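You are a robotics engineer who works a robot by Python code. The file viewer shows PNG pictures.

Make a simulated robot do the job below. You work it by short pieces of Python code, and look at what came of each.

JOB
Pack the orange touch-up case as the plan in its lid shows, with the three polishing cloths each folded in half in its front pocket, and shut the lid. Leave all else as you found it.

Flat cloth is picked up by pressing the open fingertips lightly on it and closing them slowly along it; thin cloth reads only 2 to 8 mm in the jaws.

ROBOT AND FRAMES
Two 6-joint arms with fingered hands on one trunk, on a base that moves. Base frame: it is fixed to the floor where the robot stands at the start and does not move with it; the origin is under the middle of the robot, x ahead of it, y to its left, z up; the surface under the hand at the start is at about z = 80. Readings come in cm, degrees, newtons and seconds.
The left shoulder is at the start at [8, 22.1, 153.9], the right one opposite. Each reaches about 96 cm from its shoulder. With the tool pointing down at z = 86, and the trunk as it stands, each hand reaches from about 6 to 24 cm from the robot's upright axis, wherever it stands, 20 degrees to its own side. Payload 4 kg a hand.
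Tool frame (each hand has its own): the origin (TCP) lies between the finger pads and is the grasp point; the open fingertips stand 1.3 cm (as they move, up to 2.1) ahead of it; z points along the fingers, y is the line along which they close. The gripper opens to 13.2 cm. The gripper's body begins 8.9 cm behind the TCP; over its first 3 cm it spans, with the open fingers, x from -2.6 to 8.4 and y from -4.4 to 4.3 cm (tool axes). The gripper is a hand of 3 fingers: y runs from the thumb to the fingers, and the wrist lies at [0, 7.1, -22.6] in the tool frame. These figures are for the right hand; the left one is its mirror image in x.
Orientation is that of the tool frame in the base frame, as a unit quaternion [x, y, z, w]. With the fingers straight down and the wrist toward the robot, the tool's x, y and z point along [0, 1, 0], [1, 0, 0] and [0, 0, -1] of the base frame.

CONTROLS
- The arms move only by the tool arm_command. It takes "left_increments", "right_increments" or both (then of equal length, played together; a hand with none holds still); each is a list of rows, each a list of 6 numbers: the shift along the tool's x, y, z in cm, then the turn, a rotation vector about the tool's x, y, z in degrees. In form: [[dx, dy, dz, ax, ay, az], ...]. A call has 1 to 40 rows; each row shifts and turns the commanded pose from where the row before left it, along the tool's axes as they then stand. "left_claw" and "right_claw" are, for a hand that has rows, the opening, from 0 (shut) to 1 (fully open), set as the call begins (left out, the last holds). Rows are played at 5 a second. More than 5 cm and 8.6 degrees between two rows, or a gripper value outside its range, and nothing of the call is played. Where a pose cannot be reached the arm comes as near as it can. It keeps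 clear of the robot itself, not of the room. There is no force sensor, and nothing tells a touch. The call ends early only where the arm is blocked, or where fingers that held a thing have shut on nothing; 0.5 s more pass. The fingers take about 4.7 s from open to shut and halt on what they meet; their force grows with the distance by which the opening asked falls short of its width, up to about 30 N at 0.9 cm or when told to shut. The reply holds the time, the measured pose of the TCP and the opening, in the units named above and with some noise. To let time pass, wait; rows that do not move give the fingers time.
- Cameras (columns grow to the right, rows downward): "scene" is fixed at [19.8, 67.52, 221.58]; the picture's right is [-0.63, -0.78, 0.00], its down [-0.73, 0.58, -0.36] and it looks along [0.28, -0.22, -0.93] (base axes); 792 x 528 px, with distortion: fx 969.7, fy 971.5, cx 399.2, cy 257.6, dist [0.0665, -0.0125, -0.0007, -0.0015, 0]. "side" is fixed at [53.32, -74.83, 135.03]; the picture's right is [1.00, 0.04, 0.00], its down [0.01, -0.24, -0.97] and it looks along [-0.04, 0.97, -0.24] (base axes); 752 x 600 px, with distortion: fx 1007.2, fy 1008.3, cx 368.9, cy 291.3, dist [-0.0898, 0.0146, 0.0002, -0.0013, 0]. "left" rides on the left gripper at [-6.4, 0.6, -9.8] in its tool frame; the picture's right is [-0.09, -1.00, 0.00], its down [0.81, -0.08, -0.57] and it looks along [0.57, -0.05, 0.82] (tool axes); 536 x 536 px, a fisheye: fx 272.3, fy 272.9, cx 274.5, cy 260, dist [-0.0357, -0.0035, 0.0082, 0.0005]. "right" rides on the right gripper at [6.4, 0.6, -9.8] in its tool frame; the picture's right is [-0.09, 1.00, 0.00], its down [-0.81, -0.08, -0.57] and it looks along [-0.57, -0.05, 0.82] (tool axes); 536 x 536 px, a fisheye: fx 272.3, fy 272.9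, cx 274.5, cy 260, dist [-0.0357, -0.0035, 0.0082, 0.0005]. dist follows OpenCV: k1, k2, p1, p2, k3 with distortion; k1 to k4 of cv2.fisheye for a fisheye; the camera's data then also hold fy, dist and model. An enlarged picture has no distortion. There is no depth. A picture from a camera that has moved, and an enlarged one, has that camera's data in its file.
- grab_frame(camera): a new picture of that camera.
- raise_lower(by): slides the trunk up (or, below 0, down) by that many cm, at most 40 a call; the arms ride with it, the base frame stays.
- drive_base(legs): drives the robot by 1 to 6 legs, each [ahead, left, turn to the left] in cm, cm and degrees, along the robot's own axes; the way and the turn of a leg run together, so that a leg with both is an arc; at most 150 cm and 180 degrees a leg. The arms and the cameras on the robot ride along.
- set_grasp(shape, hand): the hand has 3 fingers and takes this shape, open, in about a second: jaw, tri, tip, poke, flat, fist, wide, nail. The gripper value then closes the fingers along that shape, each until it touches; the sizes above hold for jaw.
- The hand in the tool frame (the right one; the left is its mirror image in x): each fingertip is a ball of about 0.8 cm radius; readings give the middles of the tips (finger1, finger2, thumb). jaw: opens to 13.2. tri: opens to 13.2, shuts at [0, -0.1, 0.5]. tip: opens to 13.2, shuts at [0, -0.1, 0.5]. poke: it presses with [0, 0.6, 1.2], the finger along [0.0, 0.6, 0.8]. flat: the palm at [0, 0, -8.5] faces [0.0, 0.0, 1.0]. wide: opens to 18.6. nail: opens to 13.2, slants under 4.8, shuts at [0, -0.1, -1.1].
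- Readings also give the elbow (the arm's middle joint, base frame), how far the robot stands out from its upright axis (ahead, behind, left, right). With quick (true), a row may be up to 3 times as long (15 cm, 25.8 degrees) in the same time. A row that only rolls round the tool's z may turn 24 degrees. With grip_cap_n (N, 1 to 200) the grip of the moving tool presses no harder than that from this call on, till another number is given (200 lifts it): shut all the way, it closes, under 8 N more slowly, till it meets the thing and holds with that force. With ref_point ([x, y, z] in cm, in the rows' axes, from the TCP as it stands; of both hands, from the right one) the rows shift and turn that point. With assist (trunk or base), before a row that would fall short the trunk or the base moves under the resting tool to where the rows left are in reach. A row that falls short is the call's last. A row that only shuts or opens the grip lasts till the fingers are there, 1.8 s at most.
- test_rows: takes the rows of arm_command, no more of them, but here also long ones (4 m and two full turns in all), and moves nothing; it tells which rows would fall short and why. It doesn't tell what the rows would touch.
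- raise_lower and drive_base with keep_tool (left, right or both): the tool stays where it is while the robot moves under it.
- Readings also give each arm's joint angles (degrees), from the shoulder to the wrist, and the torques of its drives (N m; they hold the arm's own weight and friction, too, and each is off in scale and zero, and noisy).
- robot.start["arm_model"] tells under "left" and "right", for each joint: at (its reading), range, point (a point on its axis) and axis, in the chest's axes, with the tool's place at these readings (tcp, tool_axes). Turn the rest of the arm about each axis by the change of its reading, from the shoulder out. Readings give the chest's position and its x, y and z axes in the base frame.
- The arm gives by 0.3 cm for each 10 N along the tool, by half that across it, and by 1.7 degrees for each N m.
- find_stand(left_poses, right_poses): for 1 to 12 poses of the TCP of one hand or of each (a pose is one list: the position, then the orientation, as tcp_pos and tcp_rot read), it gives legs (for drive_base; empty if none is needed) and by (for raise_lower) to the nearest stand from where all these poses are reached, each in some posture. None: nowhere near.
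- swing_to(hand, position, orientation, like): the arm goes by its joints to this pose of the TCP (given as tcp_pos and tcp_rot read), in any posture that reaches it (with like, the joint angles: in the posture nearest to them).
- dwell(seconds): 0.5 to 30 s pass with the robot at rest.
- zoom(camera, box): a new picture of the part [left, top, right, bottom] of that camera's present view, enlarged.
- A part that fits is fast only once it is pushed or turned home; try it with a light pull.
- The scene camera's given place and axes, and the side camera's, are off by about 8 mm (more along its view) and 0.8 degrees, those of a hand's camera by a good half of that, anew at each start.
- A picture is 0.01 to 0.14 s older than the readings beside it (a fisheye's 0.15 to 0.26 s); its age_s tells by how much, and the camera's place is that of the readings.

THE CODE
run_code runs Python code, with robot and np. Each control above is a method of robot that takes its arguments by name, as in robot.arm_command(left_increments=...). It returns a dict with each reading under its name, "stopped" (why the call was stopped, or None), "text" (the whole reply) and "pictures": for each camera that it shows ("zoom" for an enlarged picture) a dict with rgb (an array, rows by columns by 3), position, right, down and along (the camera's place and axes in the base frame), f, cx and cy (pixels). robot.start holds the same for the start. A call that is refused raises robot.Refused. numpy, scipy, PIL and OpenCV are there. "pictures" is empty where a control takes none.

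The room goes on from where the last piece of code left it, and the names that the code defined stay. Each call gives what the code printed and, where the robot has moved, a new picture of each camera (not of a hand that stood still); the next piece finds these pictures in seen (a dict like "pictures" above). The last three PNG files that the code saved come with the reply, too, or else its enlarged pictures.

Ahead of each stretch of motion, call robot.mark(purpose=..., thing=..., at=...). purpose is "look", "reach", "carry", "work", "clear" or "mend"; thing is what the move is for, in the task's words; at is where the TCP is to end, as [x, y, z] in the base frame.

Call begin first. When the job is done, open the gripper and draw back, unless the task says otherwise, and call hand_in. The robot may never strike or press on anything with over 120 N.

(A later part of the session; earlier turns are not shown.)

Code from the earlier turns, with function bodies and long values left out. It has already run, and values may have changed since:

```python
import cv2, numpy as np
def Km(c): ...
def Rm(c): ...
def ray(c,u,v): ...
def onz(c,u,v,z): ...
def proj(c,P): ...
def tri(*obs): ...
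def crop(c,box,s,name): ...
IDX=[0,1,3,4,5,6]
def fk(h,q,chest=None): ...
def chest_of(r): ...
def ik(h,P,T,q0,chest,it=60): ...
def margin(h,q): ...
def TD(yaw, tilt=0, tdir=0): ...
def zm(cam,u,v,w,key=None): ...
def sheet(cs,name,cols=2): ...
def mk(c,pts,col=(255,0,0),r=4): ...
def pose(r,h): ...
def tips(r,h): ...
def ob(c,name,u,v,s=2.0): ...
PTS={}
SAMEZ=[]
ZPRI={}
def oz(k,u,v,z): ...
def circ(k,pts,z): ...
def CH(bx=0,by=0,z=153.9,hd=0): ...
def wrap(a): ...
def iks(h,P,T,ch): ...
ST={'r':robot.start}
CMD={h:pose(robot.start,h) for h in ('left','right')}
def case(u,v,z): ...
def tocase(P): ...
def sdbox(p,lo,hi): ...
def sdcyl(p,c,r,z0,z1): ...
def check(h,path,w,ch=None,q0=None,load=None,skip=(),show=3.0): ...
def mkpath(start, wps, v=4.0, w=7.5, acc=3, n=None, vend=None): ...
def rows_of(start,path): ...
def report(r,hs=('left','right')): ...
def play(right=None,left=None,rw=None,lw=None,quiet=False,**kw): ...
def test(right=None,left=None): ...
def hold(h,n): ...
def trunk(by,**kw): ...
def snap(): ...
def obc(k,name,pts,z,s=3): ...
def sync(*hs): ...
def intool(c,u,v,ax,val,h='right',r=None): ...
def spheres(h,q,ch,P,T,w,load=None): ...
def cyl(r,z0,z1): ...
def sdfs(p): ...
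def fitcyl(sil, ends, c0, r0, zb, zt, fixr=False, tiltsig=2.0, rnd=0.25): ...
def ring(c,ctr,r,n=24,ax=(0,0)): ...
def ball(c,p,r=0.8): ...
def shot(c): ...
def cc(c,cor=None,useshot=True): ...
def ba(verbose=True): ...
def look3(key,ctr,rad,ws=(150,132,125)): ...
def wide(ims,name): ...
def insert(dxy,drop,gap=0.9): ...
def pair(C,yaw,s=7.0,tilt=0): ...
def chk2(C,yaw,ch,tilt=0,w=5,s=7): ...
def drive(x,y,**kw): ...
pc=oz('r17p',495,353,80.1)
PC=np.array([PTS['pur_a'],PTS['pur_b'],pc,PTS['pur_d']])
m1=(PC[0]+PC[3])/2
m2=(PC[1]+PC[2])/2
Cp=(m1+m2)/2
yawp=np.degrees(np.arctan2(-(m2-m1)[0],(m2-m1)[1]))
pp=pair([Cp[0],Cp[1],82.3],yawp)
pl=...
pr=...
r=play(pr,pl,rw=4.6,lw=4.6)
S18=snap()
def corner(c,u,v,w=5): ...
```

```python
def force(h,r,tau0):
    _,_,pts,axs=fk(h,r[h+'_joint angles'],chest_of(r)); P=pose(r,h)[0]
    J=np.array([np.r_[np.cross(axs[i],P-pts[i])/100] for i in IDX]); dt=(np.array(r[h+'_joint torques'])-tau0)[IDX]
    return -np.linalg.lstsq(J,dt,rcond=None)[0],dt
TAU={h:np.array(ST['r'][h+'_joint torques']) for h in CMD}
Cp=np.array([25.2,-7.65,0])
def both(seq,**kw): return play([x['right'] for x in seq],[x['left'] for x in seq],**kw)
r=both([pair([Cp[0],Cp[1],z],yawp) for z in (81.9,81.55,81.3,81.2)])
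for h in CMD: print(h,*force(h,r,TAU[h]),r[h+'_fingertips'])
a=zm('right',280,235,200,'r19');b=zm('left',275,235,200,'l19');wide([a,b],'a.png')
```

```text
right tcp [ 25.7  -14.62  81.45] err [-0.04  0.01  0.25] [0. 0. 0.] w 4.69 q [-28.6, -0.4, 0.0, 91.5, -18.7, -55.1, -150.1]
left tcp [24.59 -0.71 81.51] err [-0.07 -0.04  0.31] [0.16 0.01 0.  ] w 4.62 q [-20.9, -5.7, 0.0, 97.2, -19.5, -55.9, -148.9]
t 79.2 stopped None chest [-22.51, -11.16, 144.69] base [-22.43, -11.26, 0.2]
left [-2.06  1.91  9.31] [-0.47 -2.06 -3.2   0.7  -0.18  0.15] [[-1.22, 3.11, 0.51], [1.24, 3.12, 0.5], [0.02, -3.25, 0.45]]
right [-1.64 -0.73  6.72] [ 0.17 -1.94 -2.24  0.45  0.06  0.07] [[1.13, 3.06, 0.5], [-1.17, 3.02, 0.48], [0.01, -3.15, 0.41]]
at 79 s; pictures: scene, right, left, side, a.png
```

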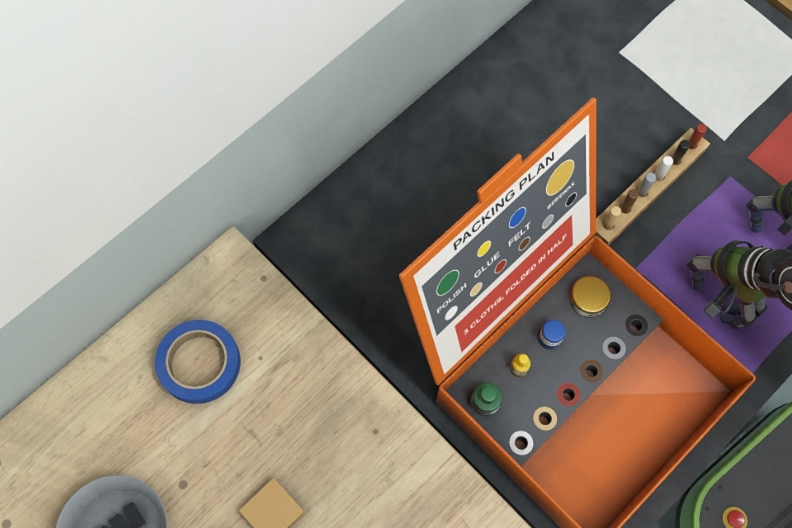

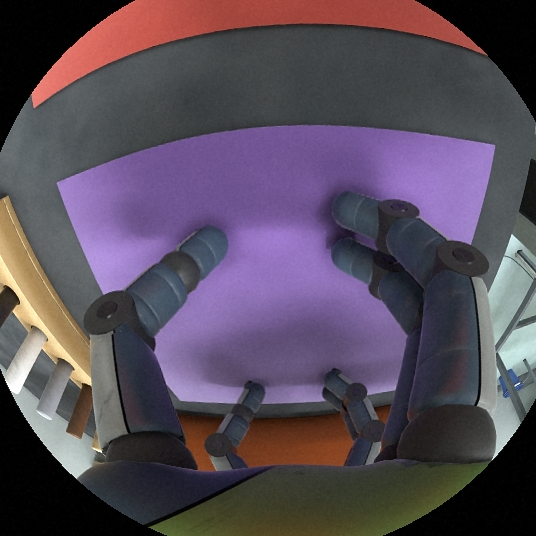

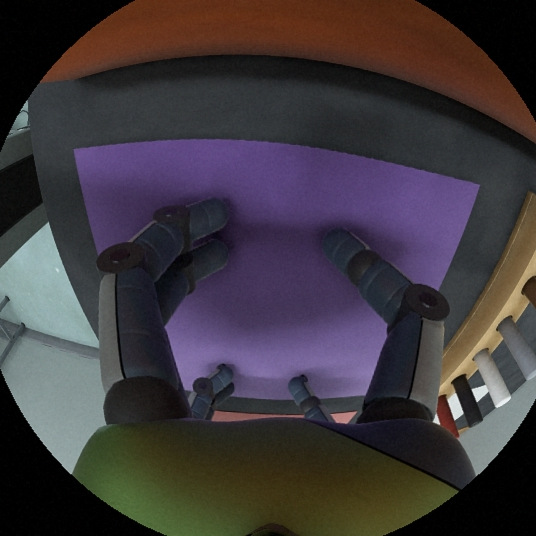

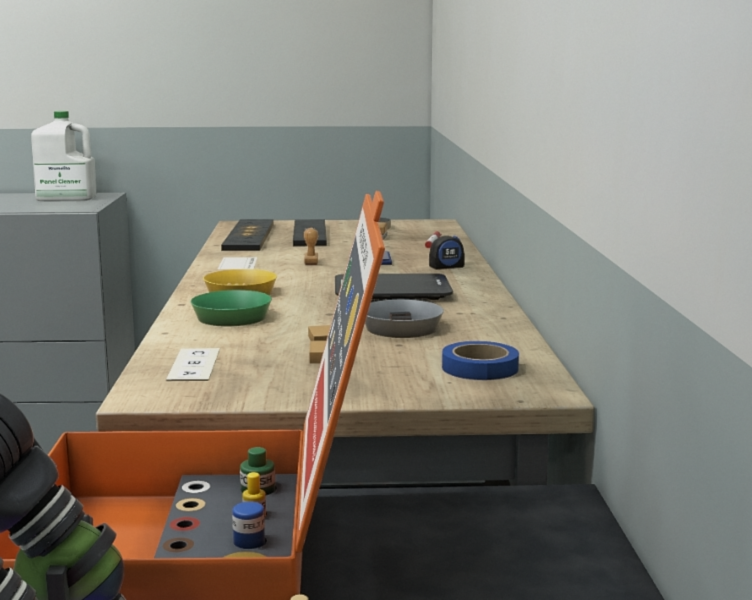

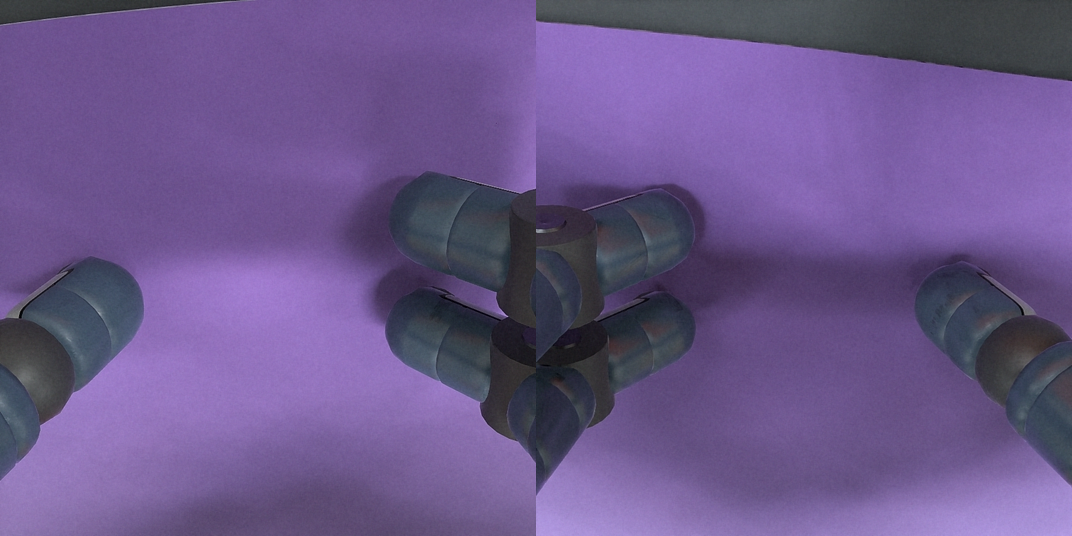

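```python
robot.mark(purpose='work',thing='purple polishing cloth',at=[25.7,-14.6,81.3])
r=play(hold('right',9),hold('left',9),rw=0,lw=0,grip_cap_n=25)
for h in CMD: print(h,*force(h,r,TAU[h]),r[h+'_fingertips'])
a=zm('right',280,235,200,'r20');b=zm('left',275,235,200,'l20');wide([a,b],'a.png')
```

```text
STOPPED t: 83.0
left_tcp_pos: [24.56, -0.7, 81.69]
left_tcp_rot: [0.734, -0.679, -0.002, -0.001]
left_width: 0.0
left_shape: jaw
left_fingertips: [[-1.16, 0.78, 0.72], [1.2, 0.72, 0.69], [-0.03, 0.01, 0.28]]
left_joint angles: [-20.9, -5.7, 0.0, 97.5, -19.5, -56.3, -149.0]
left_joint torques: [1.06, 6.38, 0.45, 5.41, -0.29, 1.08, 0.02]
left_elbow: [-14.5, 10.9, 107.0]
right_tcp_pos: [25.76, -14.57, 81.35]
right_tcp_rot: [0.734, -0.679, 0.001, -0.001]
right_width: 0.78
right_shape: jaw
right_fingertips: [[1.17, 1.47, 0.26], [-1.15, 1.37, 0.34], [-0.04, 0.41, -0.1]]
right_joint angles: [-28.6, -0.3, 0.0, 91.2, -18.8, -54.9, -149.9]
right_joint torques: [0.43, 11.94, -4.65, 8.16, -0.42, 0.27, -0.1]
right_elbow: [-11.4, -31.5, 107.2]
left joints allow a turn about the tool's z of: [10.0, -60.0]
right joints allow a turn about the tool's z of: [110.0, -10.0]
trunk travel left (down, up): [-69.9, 14.1]
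robot x, y, heading: [-22.44, -11.26, 0.2]
stands out: [53.0, 29.0, 31.0, 32.0]
chest position: [-22.53, -11.16, 144.67]
chest axes: [[1.0, -0.0003, -0.0003], [0.0003, 1.0, -0.0001], [0.0003, 0.0001, 1.0]]
stopped in row 7 (left hand): the held thing left the tool; the commanded pose is now the measured one
right tcp [ 25.76 -14.57  81.35] err [0.02 0.06 0.15] [ 0.01 -0.16  0.  ] w 0.78 q [-28.6, -0.3, 0.0, 91.2, -18.8, -54.9, -149.9]
left tcp [24.56 -0.7  81.69] err [-0.1  -0.03  0.49] [0.24 0.09 0.  ] w 0.0 q [-20.9, -5.7, 0.0, 97.5, -19.5, -56.3, -149.0]
t 83.0 stopped stopped in row 7 (left hand): the held thing left the tool; the commanded pose is now the measured one chest [-22.53, -11.16, 144.67] base [-22.44, -11.26, 0.2]
left [-3.15  0.61  6.37] [-0.01 -0.81 -1.69 -0.13  0.71  0.01] [[-1.16, 0.78, 0.72], [1.2, 0.72, 0.69], [-0.03, 0.01, 0.28]]
right [-1.53  0.67  2.54] [ 0.69 -0.52 -0.74  0.02  0.09 -0.09] [[1.17, 1.47, 0.26], [-1.15, 1.37, 0.34], [-0.04, 0.41, -0.1]]
at 83 s; pictures: scene, right, left, side, a.png
```

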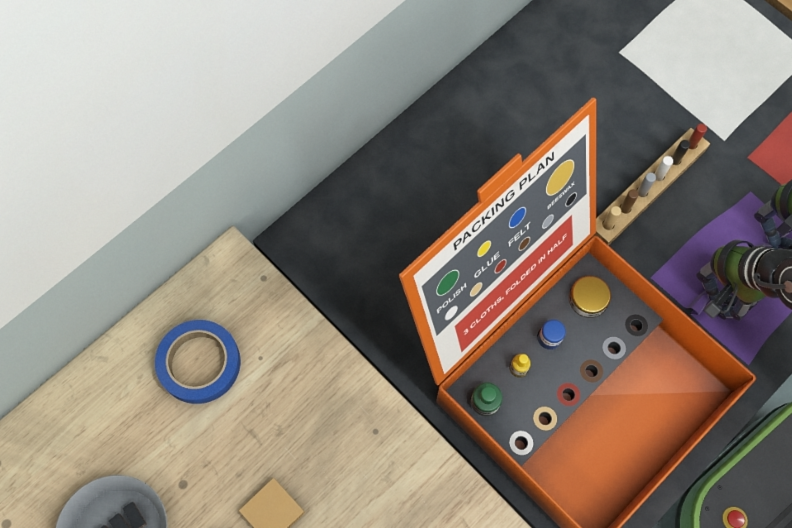

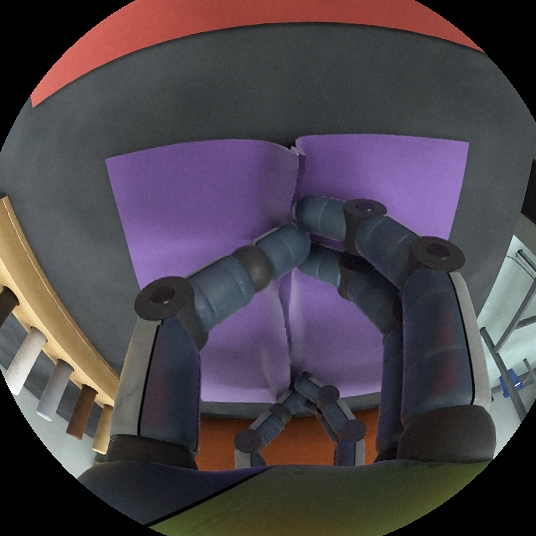

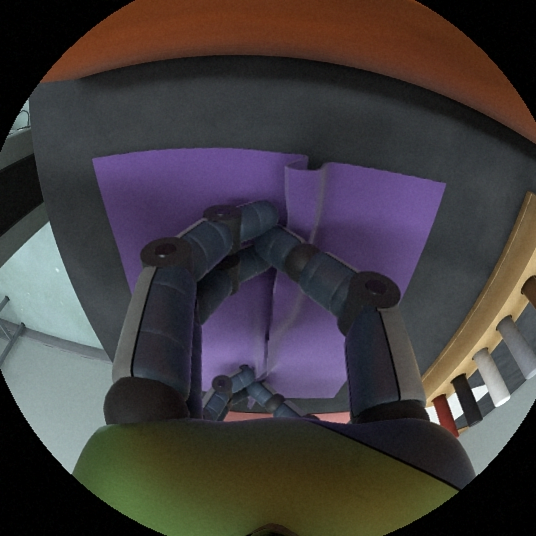

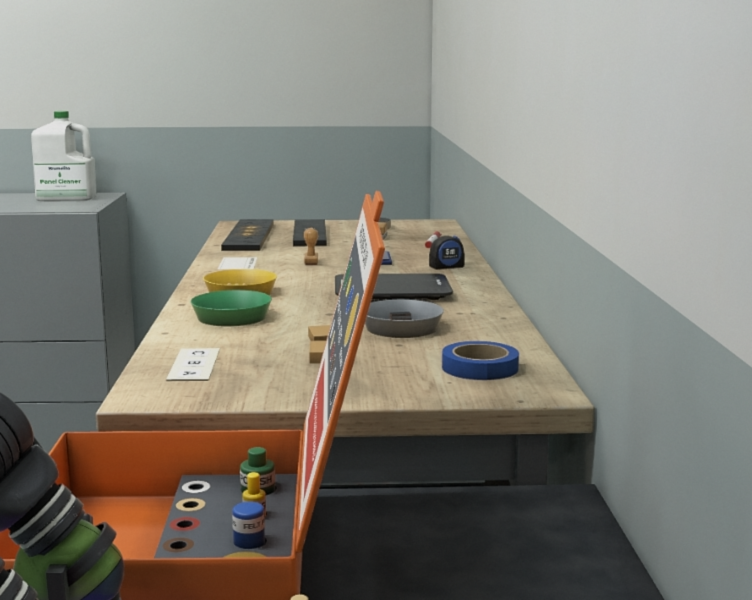

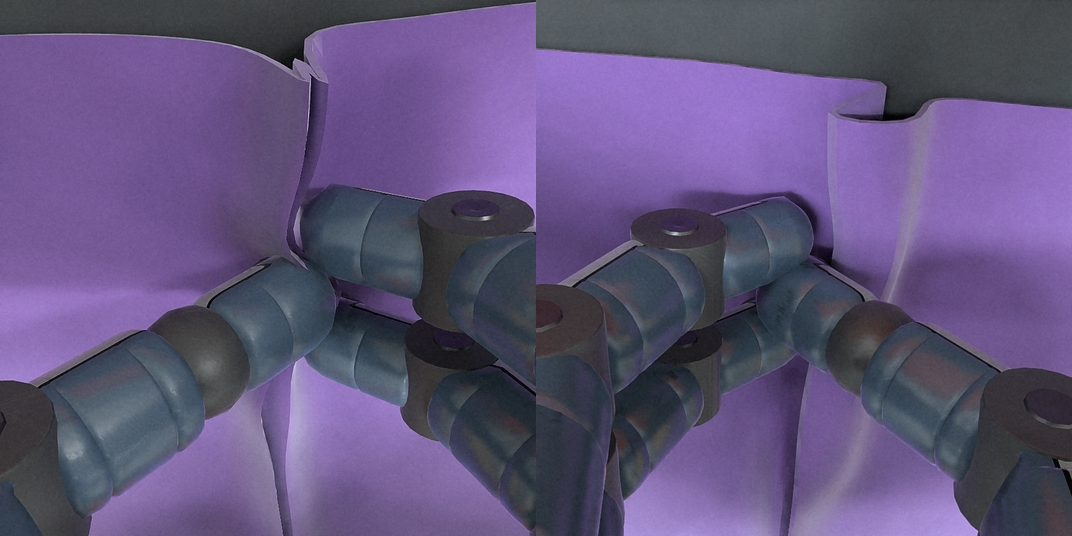

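```python
sync(); S20=snap()
def clo(P,C=None,yaw=None):
    C=Cp if C is None else C; a=np.radians(yawp if yaw is None else yaw); d=np.array(P)-C; return np.array([d[0]*np.cos(a)+d[1]*np.sin(a),-d[0]*np.sin(a)+d[1]*np.cos(a),P[2]])
for cam,L_ in (('right',[(106,159),(468,142)]),('left',[(93,158),(446,183)])):
    for p in L_: print(cam,clo(oz(S20[cam],*corner(S20[cam],*p),80.1)))
for p in [(349,118),(349,85),(296,115),(340,122),(392,100)]: print(p,clo(oz('l20',*p,80.1)),clo(oz('l20',*p,81)))
for h in CMD: print(h,[clo(t) for t in tips(ST['r'],h)])
a=zm('right',300,225,90);b=zm('left',275,225,90);c=zm('right',300,375,100);d=zm('left',255,365,100)
sheet([a,b,c,d],'a.png');e=zm('scene',735,270,132);wide([e],'b.png')
```

```text
right [  7.62 -11.73  80.1 ]
right [ -9.46 -11.23  80.1 ]
left [-10.29  10.86  80.1 ]
left [ 8.81 11.01 80.1 ]
(349, 118) [ 1.1  10.38 80.1 ] [ 0.97 10.62 81.  ]
(349, 85) [ 1.01 10.97 80.1 ] [ 0.88 11.17 81.  ]
(296, 115) [ 0.1  10.35 80.1 ] [ 0.03 10.59 81.  ]
(340, 122) [ 0.95 10.29 80.1 ] [ 0.82 10.54 81.  ]
(392, 100) [ 1.85 10.78 80.1 ] [ 1.66 10.99 81.  ]
left [array([-0.88,  8.14, 80.98]), array([-0.82,  5.78, 81.  ]), array([-0.11,  7.01, 81.41])]
right [array([-1.45, -8.11, 81.09]), array([-1.35, -5.79, 81.01]), array([-0.39, -6.9 , 81.45])]
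at 83 s; pictures: a.png, b.png
```

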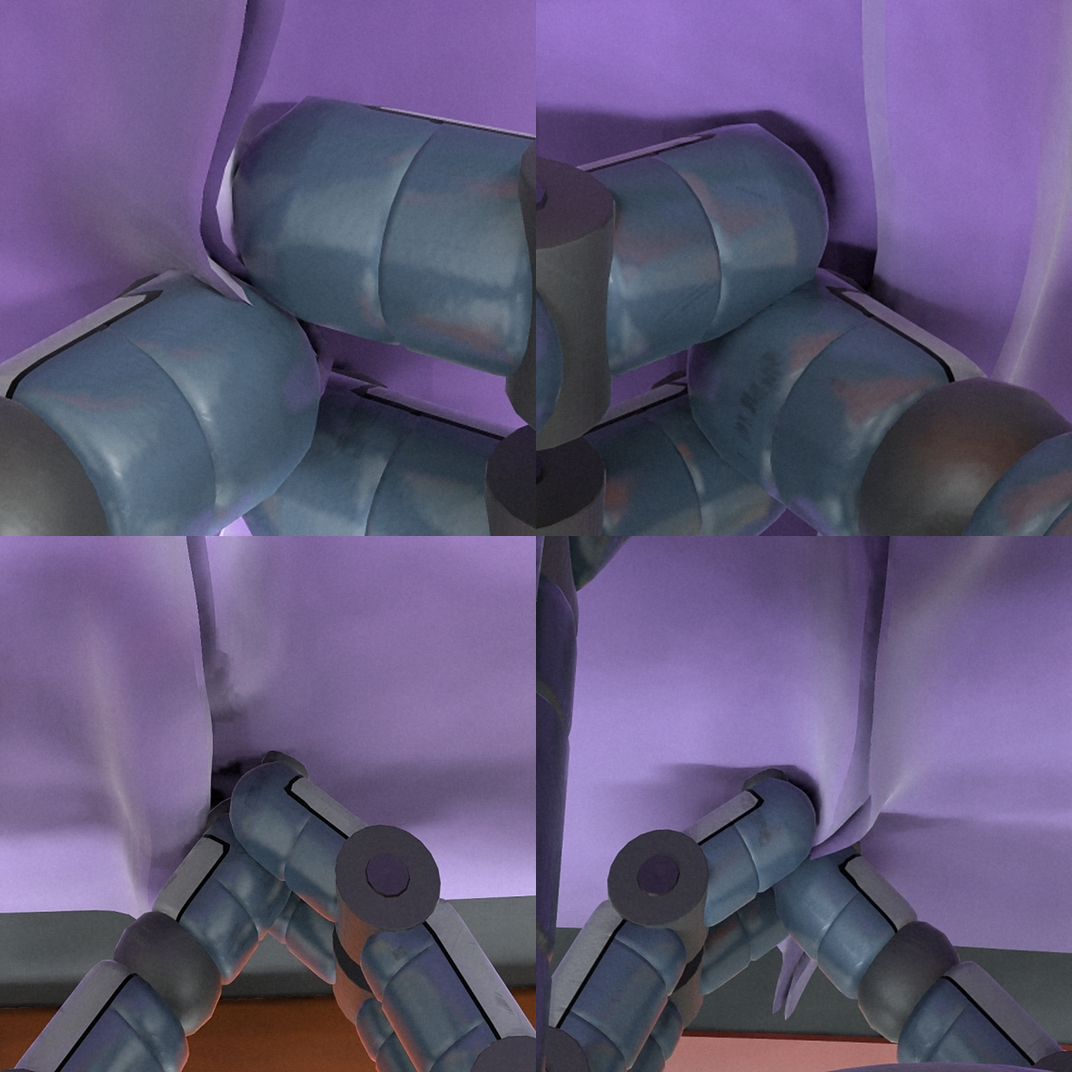

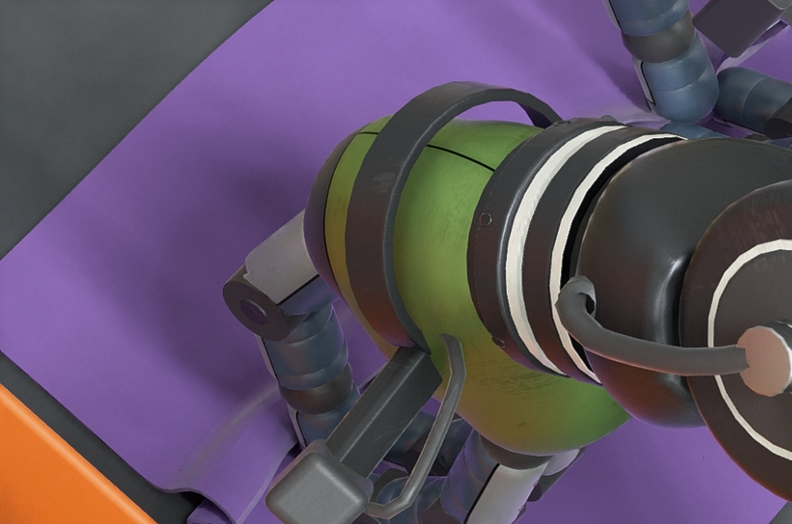

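```python
robot.mark(purpose='mend',thing='purple polishing cloth',at=[25.7,-14.6,81.3])
pp=pair([Cp[0],Cp[1],81.33],yawp)
r=both([pp]*9,rw=5.0,lw=5.0)
for h in CMD: print(h,*force(h,r,TAU[h]),r[h+'_fingertips'])
```

```text
right tcp [ 25.88 -14.61  81.53] err [0.14 0.02 0.2 ] [ 0.01 -0.16  0.  ] w 5.03 q [-28.5, -0.3, 0.0, 91.4, -18.8, -55.0, -150.1]
left tcp [24.65 -0.75 81.44] err [-0.01 -0.08  0.11] [-0.33  0.15  0.  ] w 3.26 q [-20.5, -5.6, 0.0, 97.0, -18.8, -55.7, -149.3]
t 85.4 stopped None chest [-22.54, -11.17, 144.68] base [-22.44, -11.26, 0.2]
left [-6.07 -0.33  9.65] [ 0.73 -0.43 -2.55 -0.41  0.56  0.04] [[-1.14, 1.92, 0.47], [1.16, 2.56, 0.45], [0.01, -2.26, 0.3]]
right [4.39 1.35 2.03] [-0.15 -4.06 -1.74  0.42 -0.55  0.  ] [[1.14, 3.54, 0.46], [-1.12, 3.33, 0.48], [-0.01, -3.41, 0.48]]
at 85 s; pictures: scene, right, left, side
```

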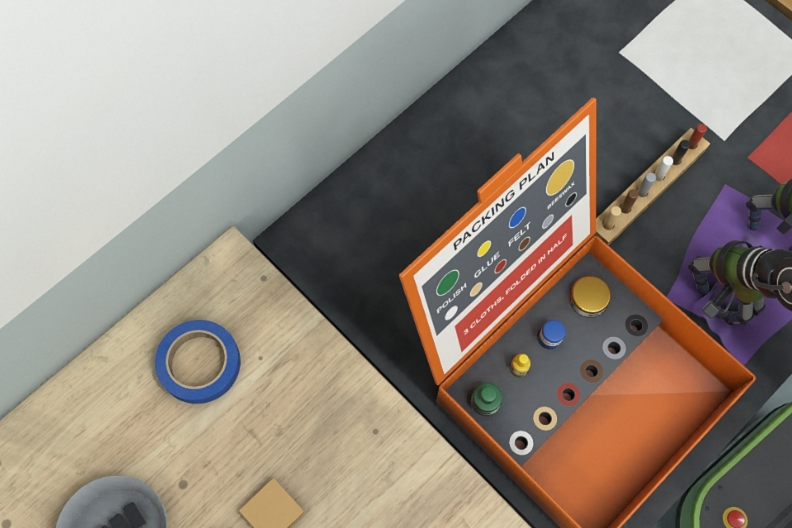

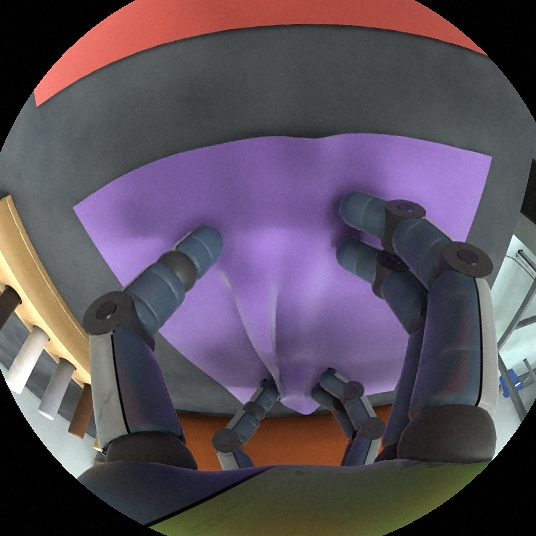

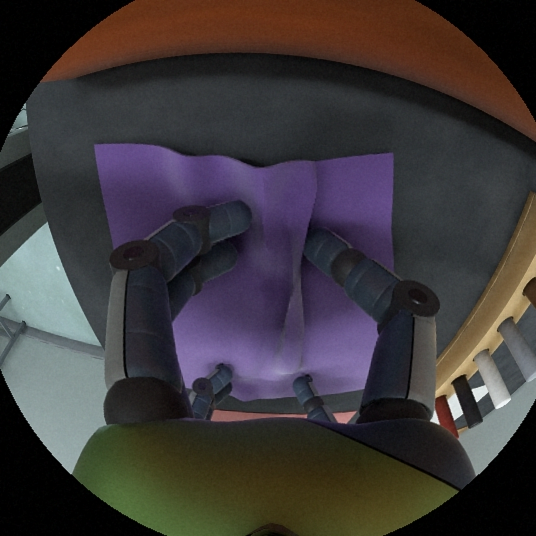

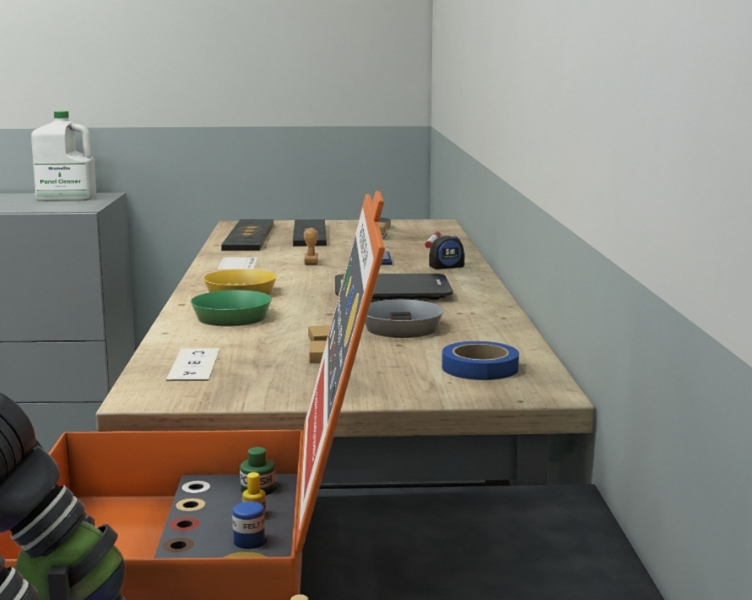

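```python
S21=snap()
for cam,L_ in (('right',[(74,208),(492,157)]),('left',[(95,145),(393,153)])):
    for p in L_: print(cam,clo(oz(S21[cam],*corner(S21[cam],*p),80.1)))
for h in CMD: print(h,[clo(t) for t in tips(ST['r'],h)])
a=zm('left',265,210,200);b=zm('right',290,370,130);c=zm('scene',725,270,150)
wide([a,b],'a.png');wide([c],'b.png')
```

```text
right [11.21 -9.79 80.1 ]
right [-11.34 -10.7   80.1 ]
left [-9.73 11.65 80.1 ]
left [ 5.   11.87 80.1 ]
left [array([-1.93,  8.06, 80.97]), array([-2.57,  5.76, 81.  ]), array([ 2.25,  6.91, 81.13])]
right [array([-3.4 , -8.13, 81.06]), array([-3.19, -5.87, 81.04]), array([ 3.55, -6.98, 81.06])]
at 85 s; pictures: a.png, b.png
```

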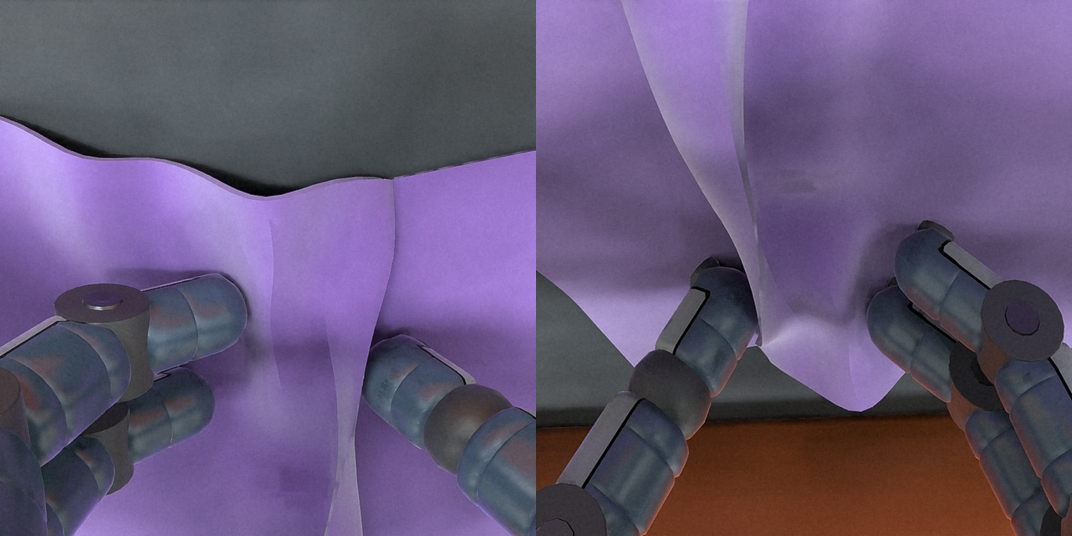

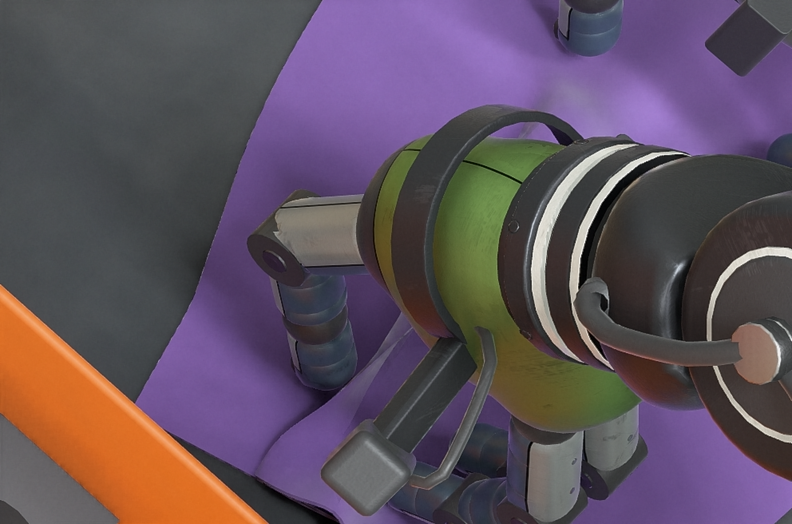

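```python
U=lambda yaw:np.array([np.cos(np.radians(yaw)),np.sin(np.radians(yaw)),0])
n=12; pl=[pair(Cp+U(yawp)*1.7*(i+1)/n+[0,0,81.47],yawp,tilt=1.6-1.1*(i+1)/n)['left'] for i in range(n)]
r=play(None,pl,lw=9.8)
print([clo(t) for t in tips(r,'left')])
```

```text
left tcp [26.34 -0.58 81.47] err [-0.01 -0.04  0.  ] [-0.22 -0.1   0.01] w 7.0 q [-19.3, -3.2, 0.0, 94.6, -18.0, -55.5, -150.7]
t 88.5 stopped None chest [-22.55, -11.18, 144.67] base [-22.44, -11.26, 0.2]
[array([-2.83,  8.1 , 81.01]), array([-3.1 ,  5.75, 80.97]), array([ 5.9 ,  7.02, 81.  ])]
at 88 s; pictures: scene, left, side
```

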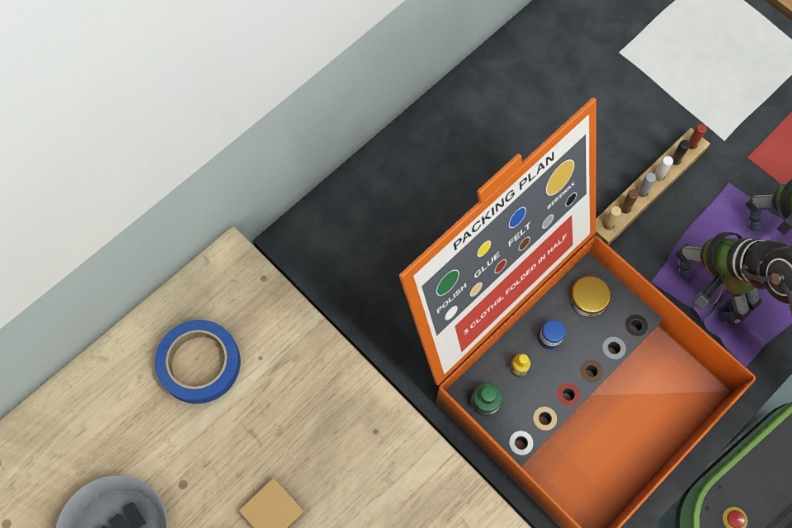

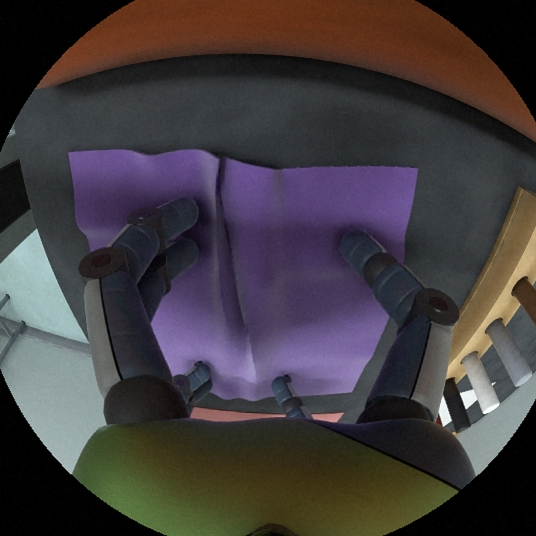

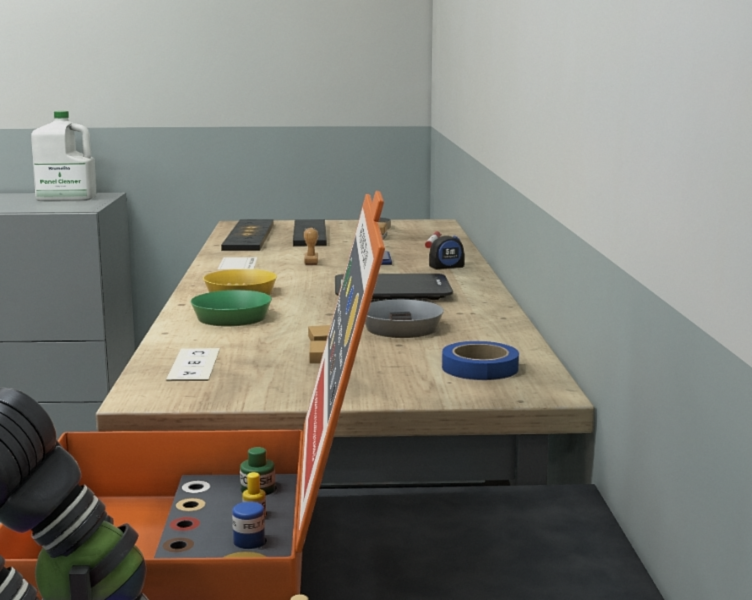

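```python
L22=snap()['left']; R22=dict(robot.grab_frame(camera='right')['pictures']['right'],cam='right')
for c,L_ in ((L22,[(69,152),(418,168)]),(R22,[(74,208),(492,157)])):
    for p in L_: print(c['cam'],clo(oz(c,*corner(c,*p),80.1)))
for p in [(220,156),(222,200),(232,280),(248,345)]: print(p,clo(oz(L22,*p,80.1)),clo(oz(L22,*p,81)))
rr=robot.grab_frame(camera='left'); print(rr.get('left_width'),ST['r']['left_fingertips'],force('left',ST['r'],TAU['left']))
a=zm('left',235,215,240);b=zm('right',290,330,200);c=zm('scene',715,270,170)
wide([a,b],'a.png');wide([c,R22],'b.png')
```

```text
left [-10.14  11.44  80.1 ]
left [ 8.32 11.42 80.1 ]
right [10.85 -9.76 80.1 ]
right [-11.53 -10.84  80.1 ]
(220, 156) [-1.19 10.73 80.1 ] [-1.02 10.95 81.  ]
(222, 200) [-1.07  8.54 80.1 ] [-0.91  8.92 81.  ]
(232, 280) [-0.57  3.63 80.1 ] [-0.45  4.39 81.  ]
(248, 345) [ 0.47 -2.46 80.1 ] [ 0.51 -1.25 81.  ]
None [[-1.14, 4.51, 0.49], [1.21, 4.78, 0.54], [-0.06, -4.22, 0.44]] (array([-5.7 , -1.25,  7.18]), array([ 1.2 ,  0.32, -1.85, -0.33,  0.11, -0.14]))
at 88 s; pictures: a.png, b.png
```

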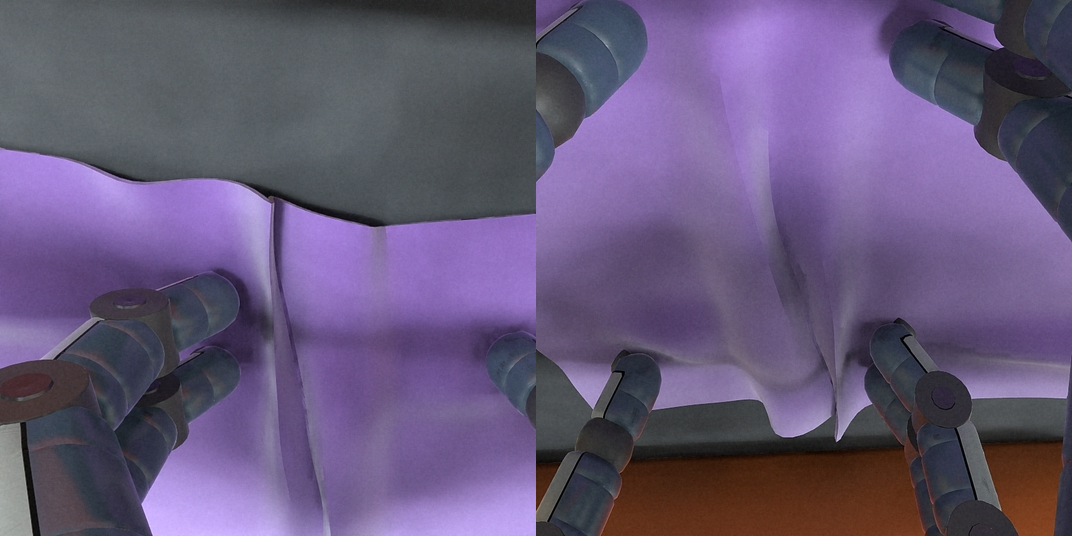

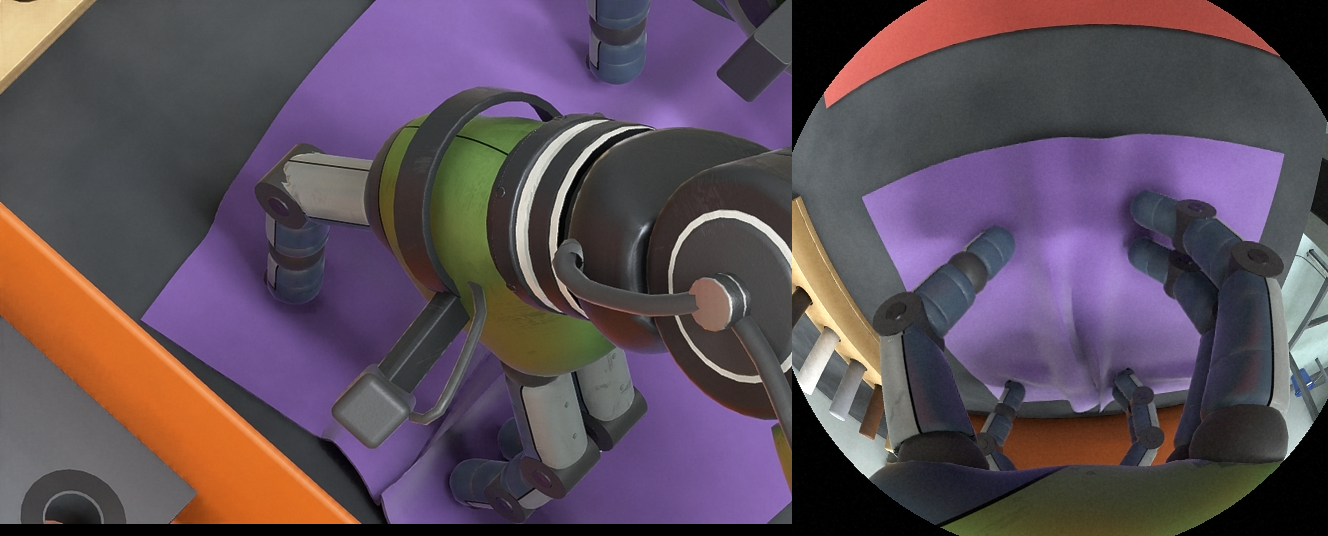

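```python
a=zm('left',228,175,90);b=zm('left',235,290,110);c=zm('right',298,385,90);d=zm('right',280,320,110)
def enh(c):
    x=c['rgb'].astype(float); lo,hi=np.percentile(x,1),np.percentile(x,99.5); return np.clip((x-lo)/(hi-lo)*255,0,255).astype(np.uint8)
sheet([enh(x) for x in (a,b,c,d)],'a.png');e=zm('scene',715,320,70);wide([enh(e)],'b.png')
```

```text
at 88 s; pictures: a.png, b.png
```

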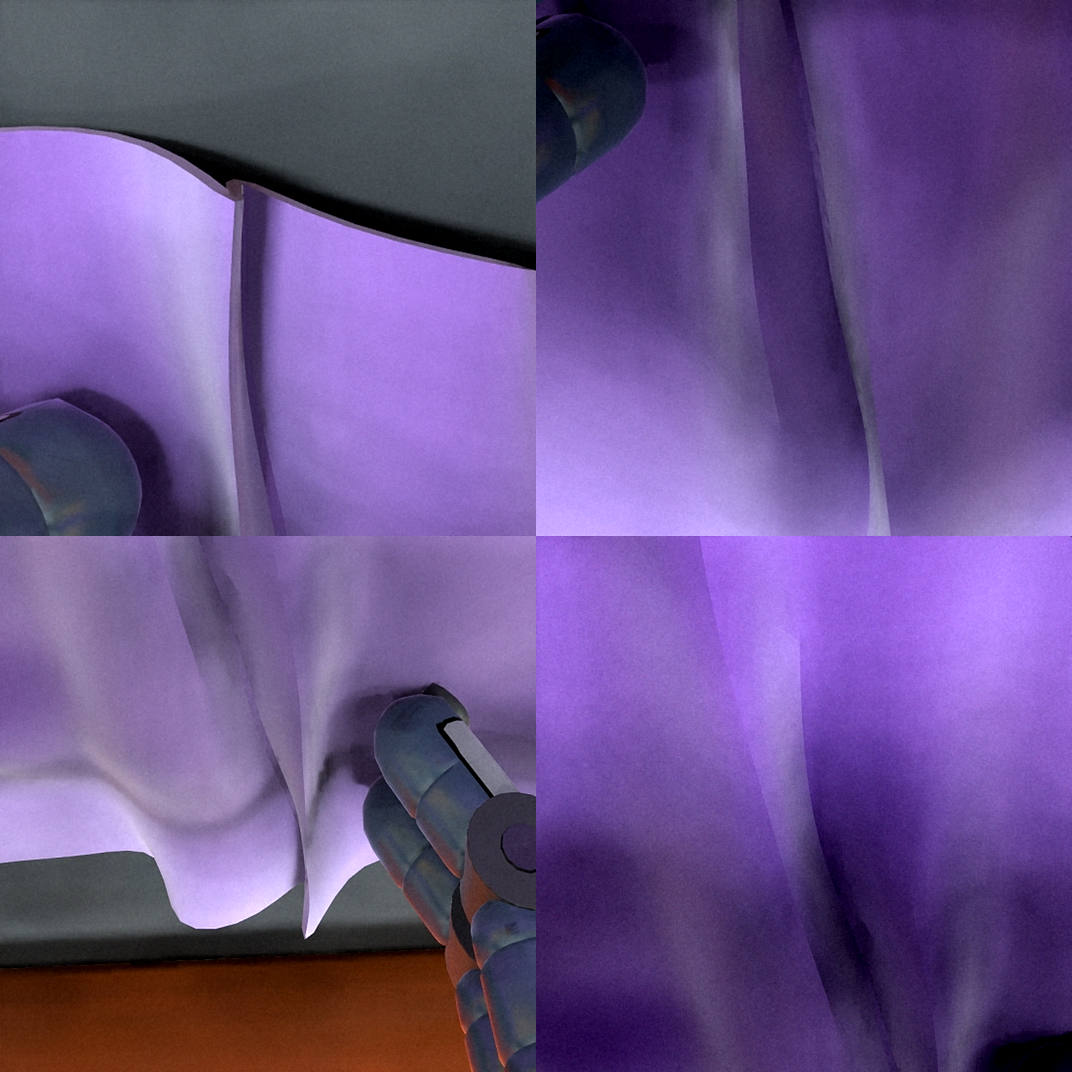

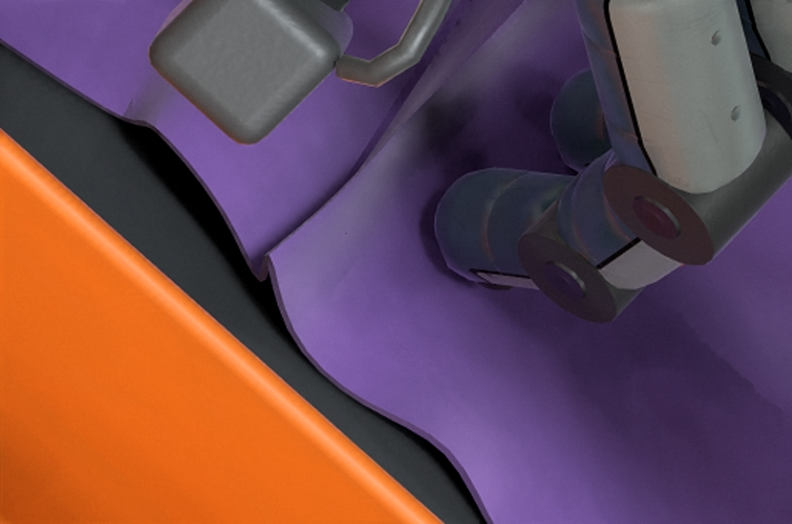

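```python
r=robot.dwell(seconds=0.5); ST['r']=r; print(r['text'])
```

```text
t: 89.0
left_tcp_pos: [26.36, -0.58, 81.46]
left_tcp_rot: [0.734, -0.679, -0.002, 0.003]
left_width: 6.94
left_shape: jaw
left_fingertips: [[-1.14, 4.51, 0.49], [1.18, 4.59, 0.49], [0.03, -4.1, 0.36]]
left_joint angles: [-19.4, -3.1, 0.0, 94.5, -18.1, -55.6, -150.7]
left_joint torques: [1.2, 7.26, 0.1, 5.06, -0.31, 0.56, -0.06]
left_elbow: [-12.9, 10.3, 107.0]
right_tcp_pos: [25.75, -14.62, 81.51]
right_tcp_rot: [0.733, -0.68, 0.0, 0.001]
right_width: 5.07
right_shape: jaw
right_fingertips: [[1.2, 3.28, 0.54], [-1.12, 3.33, 0.48], [0.01, -3.4, 0.33]]
right_joint angles: [-28.6, -0.2, 0.0, 91.4, -18.7, -55.4, -150.1]
right_joint torques: [0.68, 10.71, -4.75, 7.47, -0.44, 0.5, -0.06]
right_elbow: [-11.4, -31.5, 107.2]
trunk travel left (down, up): [-69.9, 14.1]
robot x, y, heading: [-22.43, -11.26, 0.2]
stands out: [56.0, 29.0, 31.0, 32.0]
chest position: [-22.54, -11.16, 144.67]
chest axes: [[1.0, -0.0003, -0.0002], [0.0003, 1.0, -0.0001], [0.0002, 0.0001, 1.0]]
at 89 s; pictures: scene, side
```

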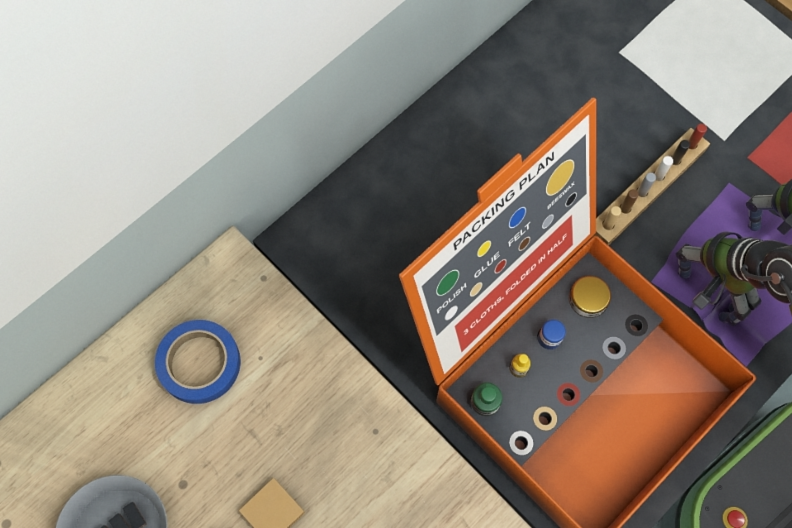

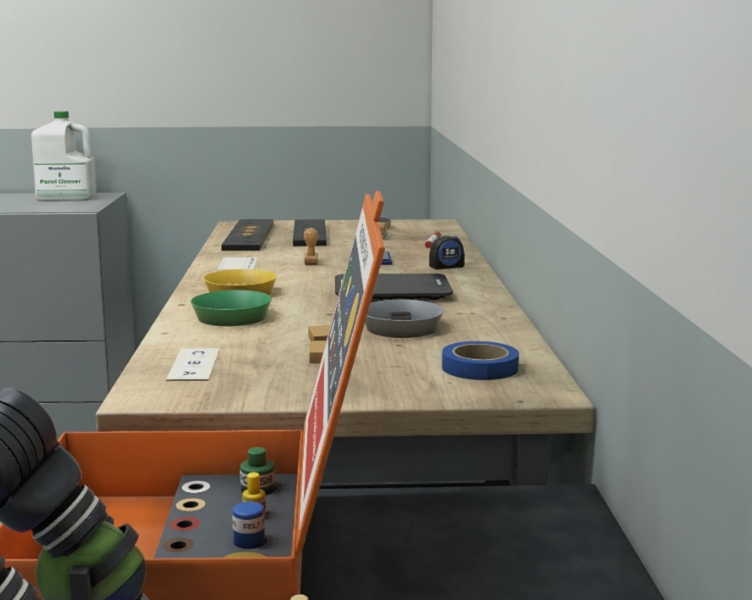

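```python
n=8; pl=[pair(Cp+U(yawp)*(1.7+0.6*(i+1)/n)+[0,0,81.58],yawp,tilt=0.6)['left'] for i in range(n)]
r=play(None,pl,lw=10.8)
print([clo(t) for t in tips(r,'left')],force('left',r,TAU['left']))
```

```text
left tcp [26.92 -0.53 81.45] err [-0.03 -0.04 -0.13] [-0.04 -0.36  0.01] w 10.1 q [-19.1, -2.5, 0.0, 93.9, -18.0, -55.3, -151.0]
t 91.2 stopped None chest [-22.46, -11.16, 144.67] base [-22.44, -11.26, 0.2]
[array([-3.6 ,  8.14, 80.95]), array([-3.77,  5.75, 80.88]), array([ 7.98,  7.01, 81.1 ])] (array([-1.89,  0.31,  3.44]), array([ 0.02, -0.17, -1.02, -0.04, -0.02, -0.02]))
at 91 s; pictures: scene, left, side
```

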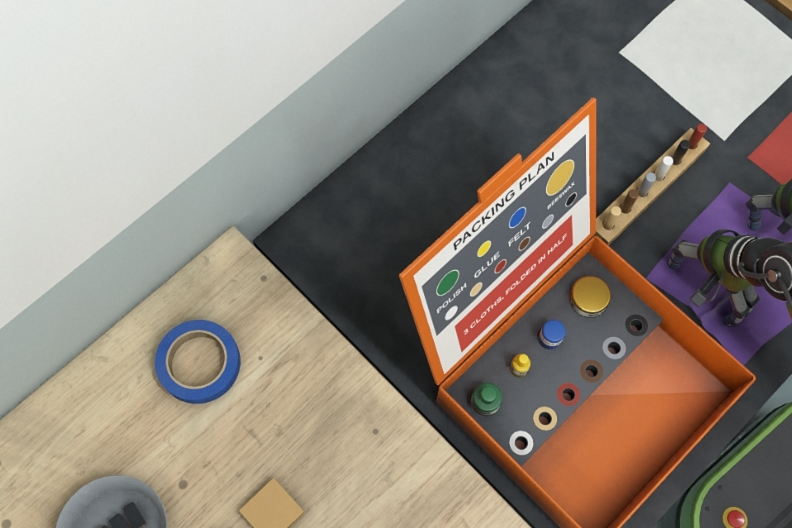

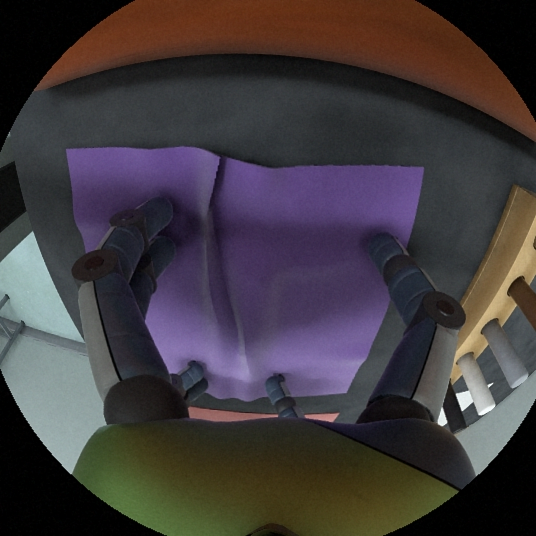

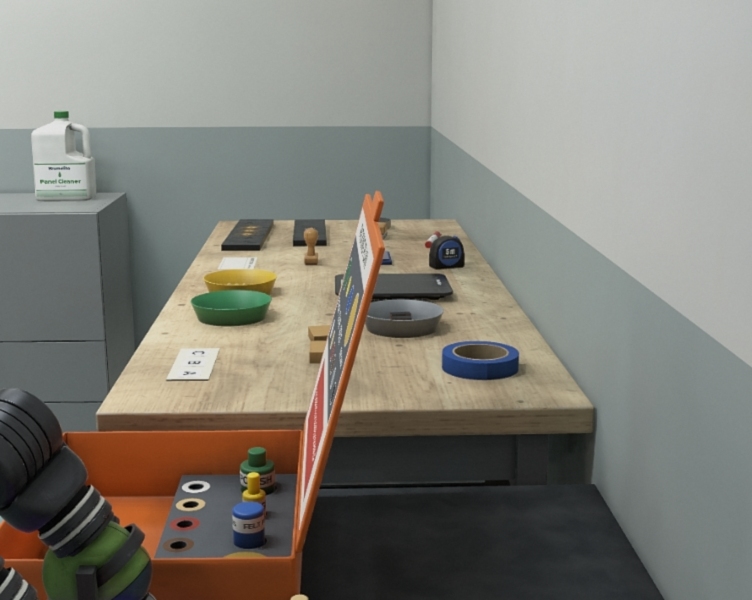

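```python
L23=snap()['left']; R23=dict(robot.grab_frame(camera='right')['pictures']['right'],cam='right')
for c,L_ in ((L23,[(66,149),(424,167)]),(R23,[(72,208),(492,157)])):
    for p in L_: print(c['cam'],clo(oz(c,*corner(c,*p),80.1)))
for p in [(220,156),(210,210),(218,280),(243,365)]: print(p,clo(oz(L23,*p,80.1)),clo(oz(L23,*p,81)))
a=zm('left',228,180,110);b=zm('left',235,290,160);c=zm('right',298,385,120);d=zm('right',280,300,200)
sheet([enh(x) for x in (a,b,c,d)],'a.png');e=zm('scene',705,310,90);wide([enh(e)],'b.png')
```

```text
left [-9.7  11.67 80.1 ]
left [ 9.25 11.56 80.1 ]
right [10.84 -9.8  80.1 ]
right [-11.53 -10.8   80.1 ]
(220, 156) [-0.6  10.73 80.1 ] [-0.44 10.95 81.  ]
(210, 210) [-1.09  7.96 80.1 ] [-0.89  8.39 81.  ]
(218, 280) [-0.82  3.55 80.1 ] [-0.63  4.31 81.  ]
(243, 365) [ 0.68 -5.28 80.1 ] [ 0.75 -3.86 81.  ]
at 91 s; pictures: a.png, b.png
```

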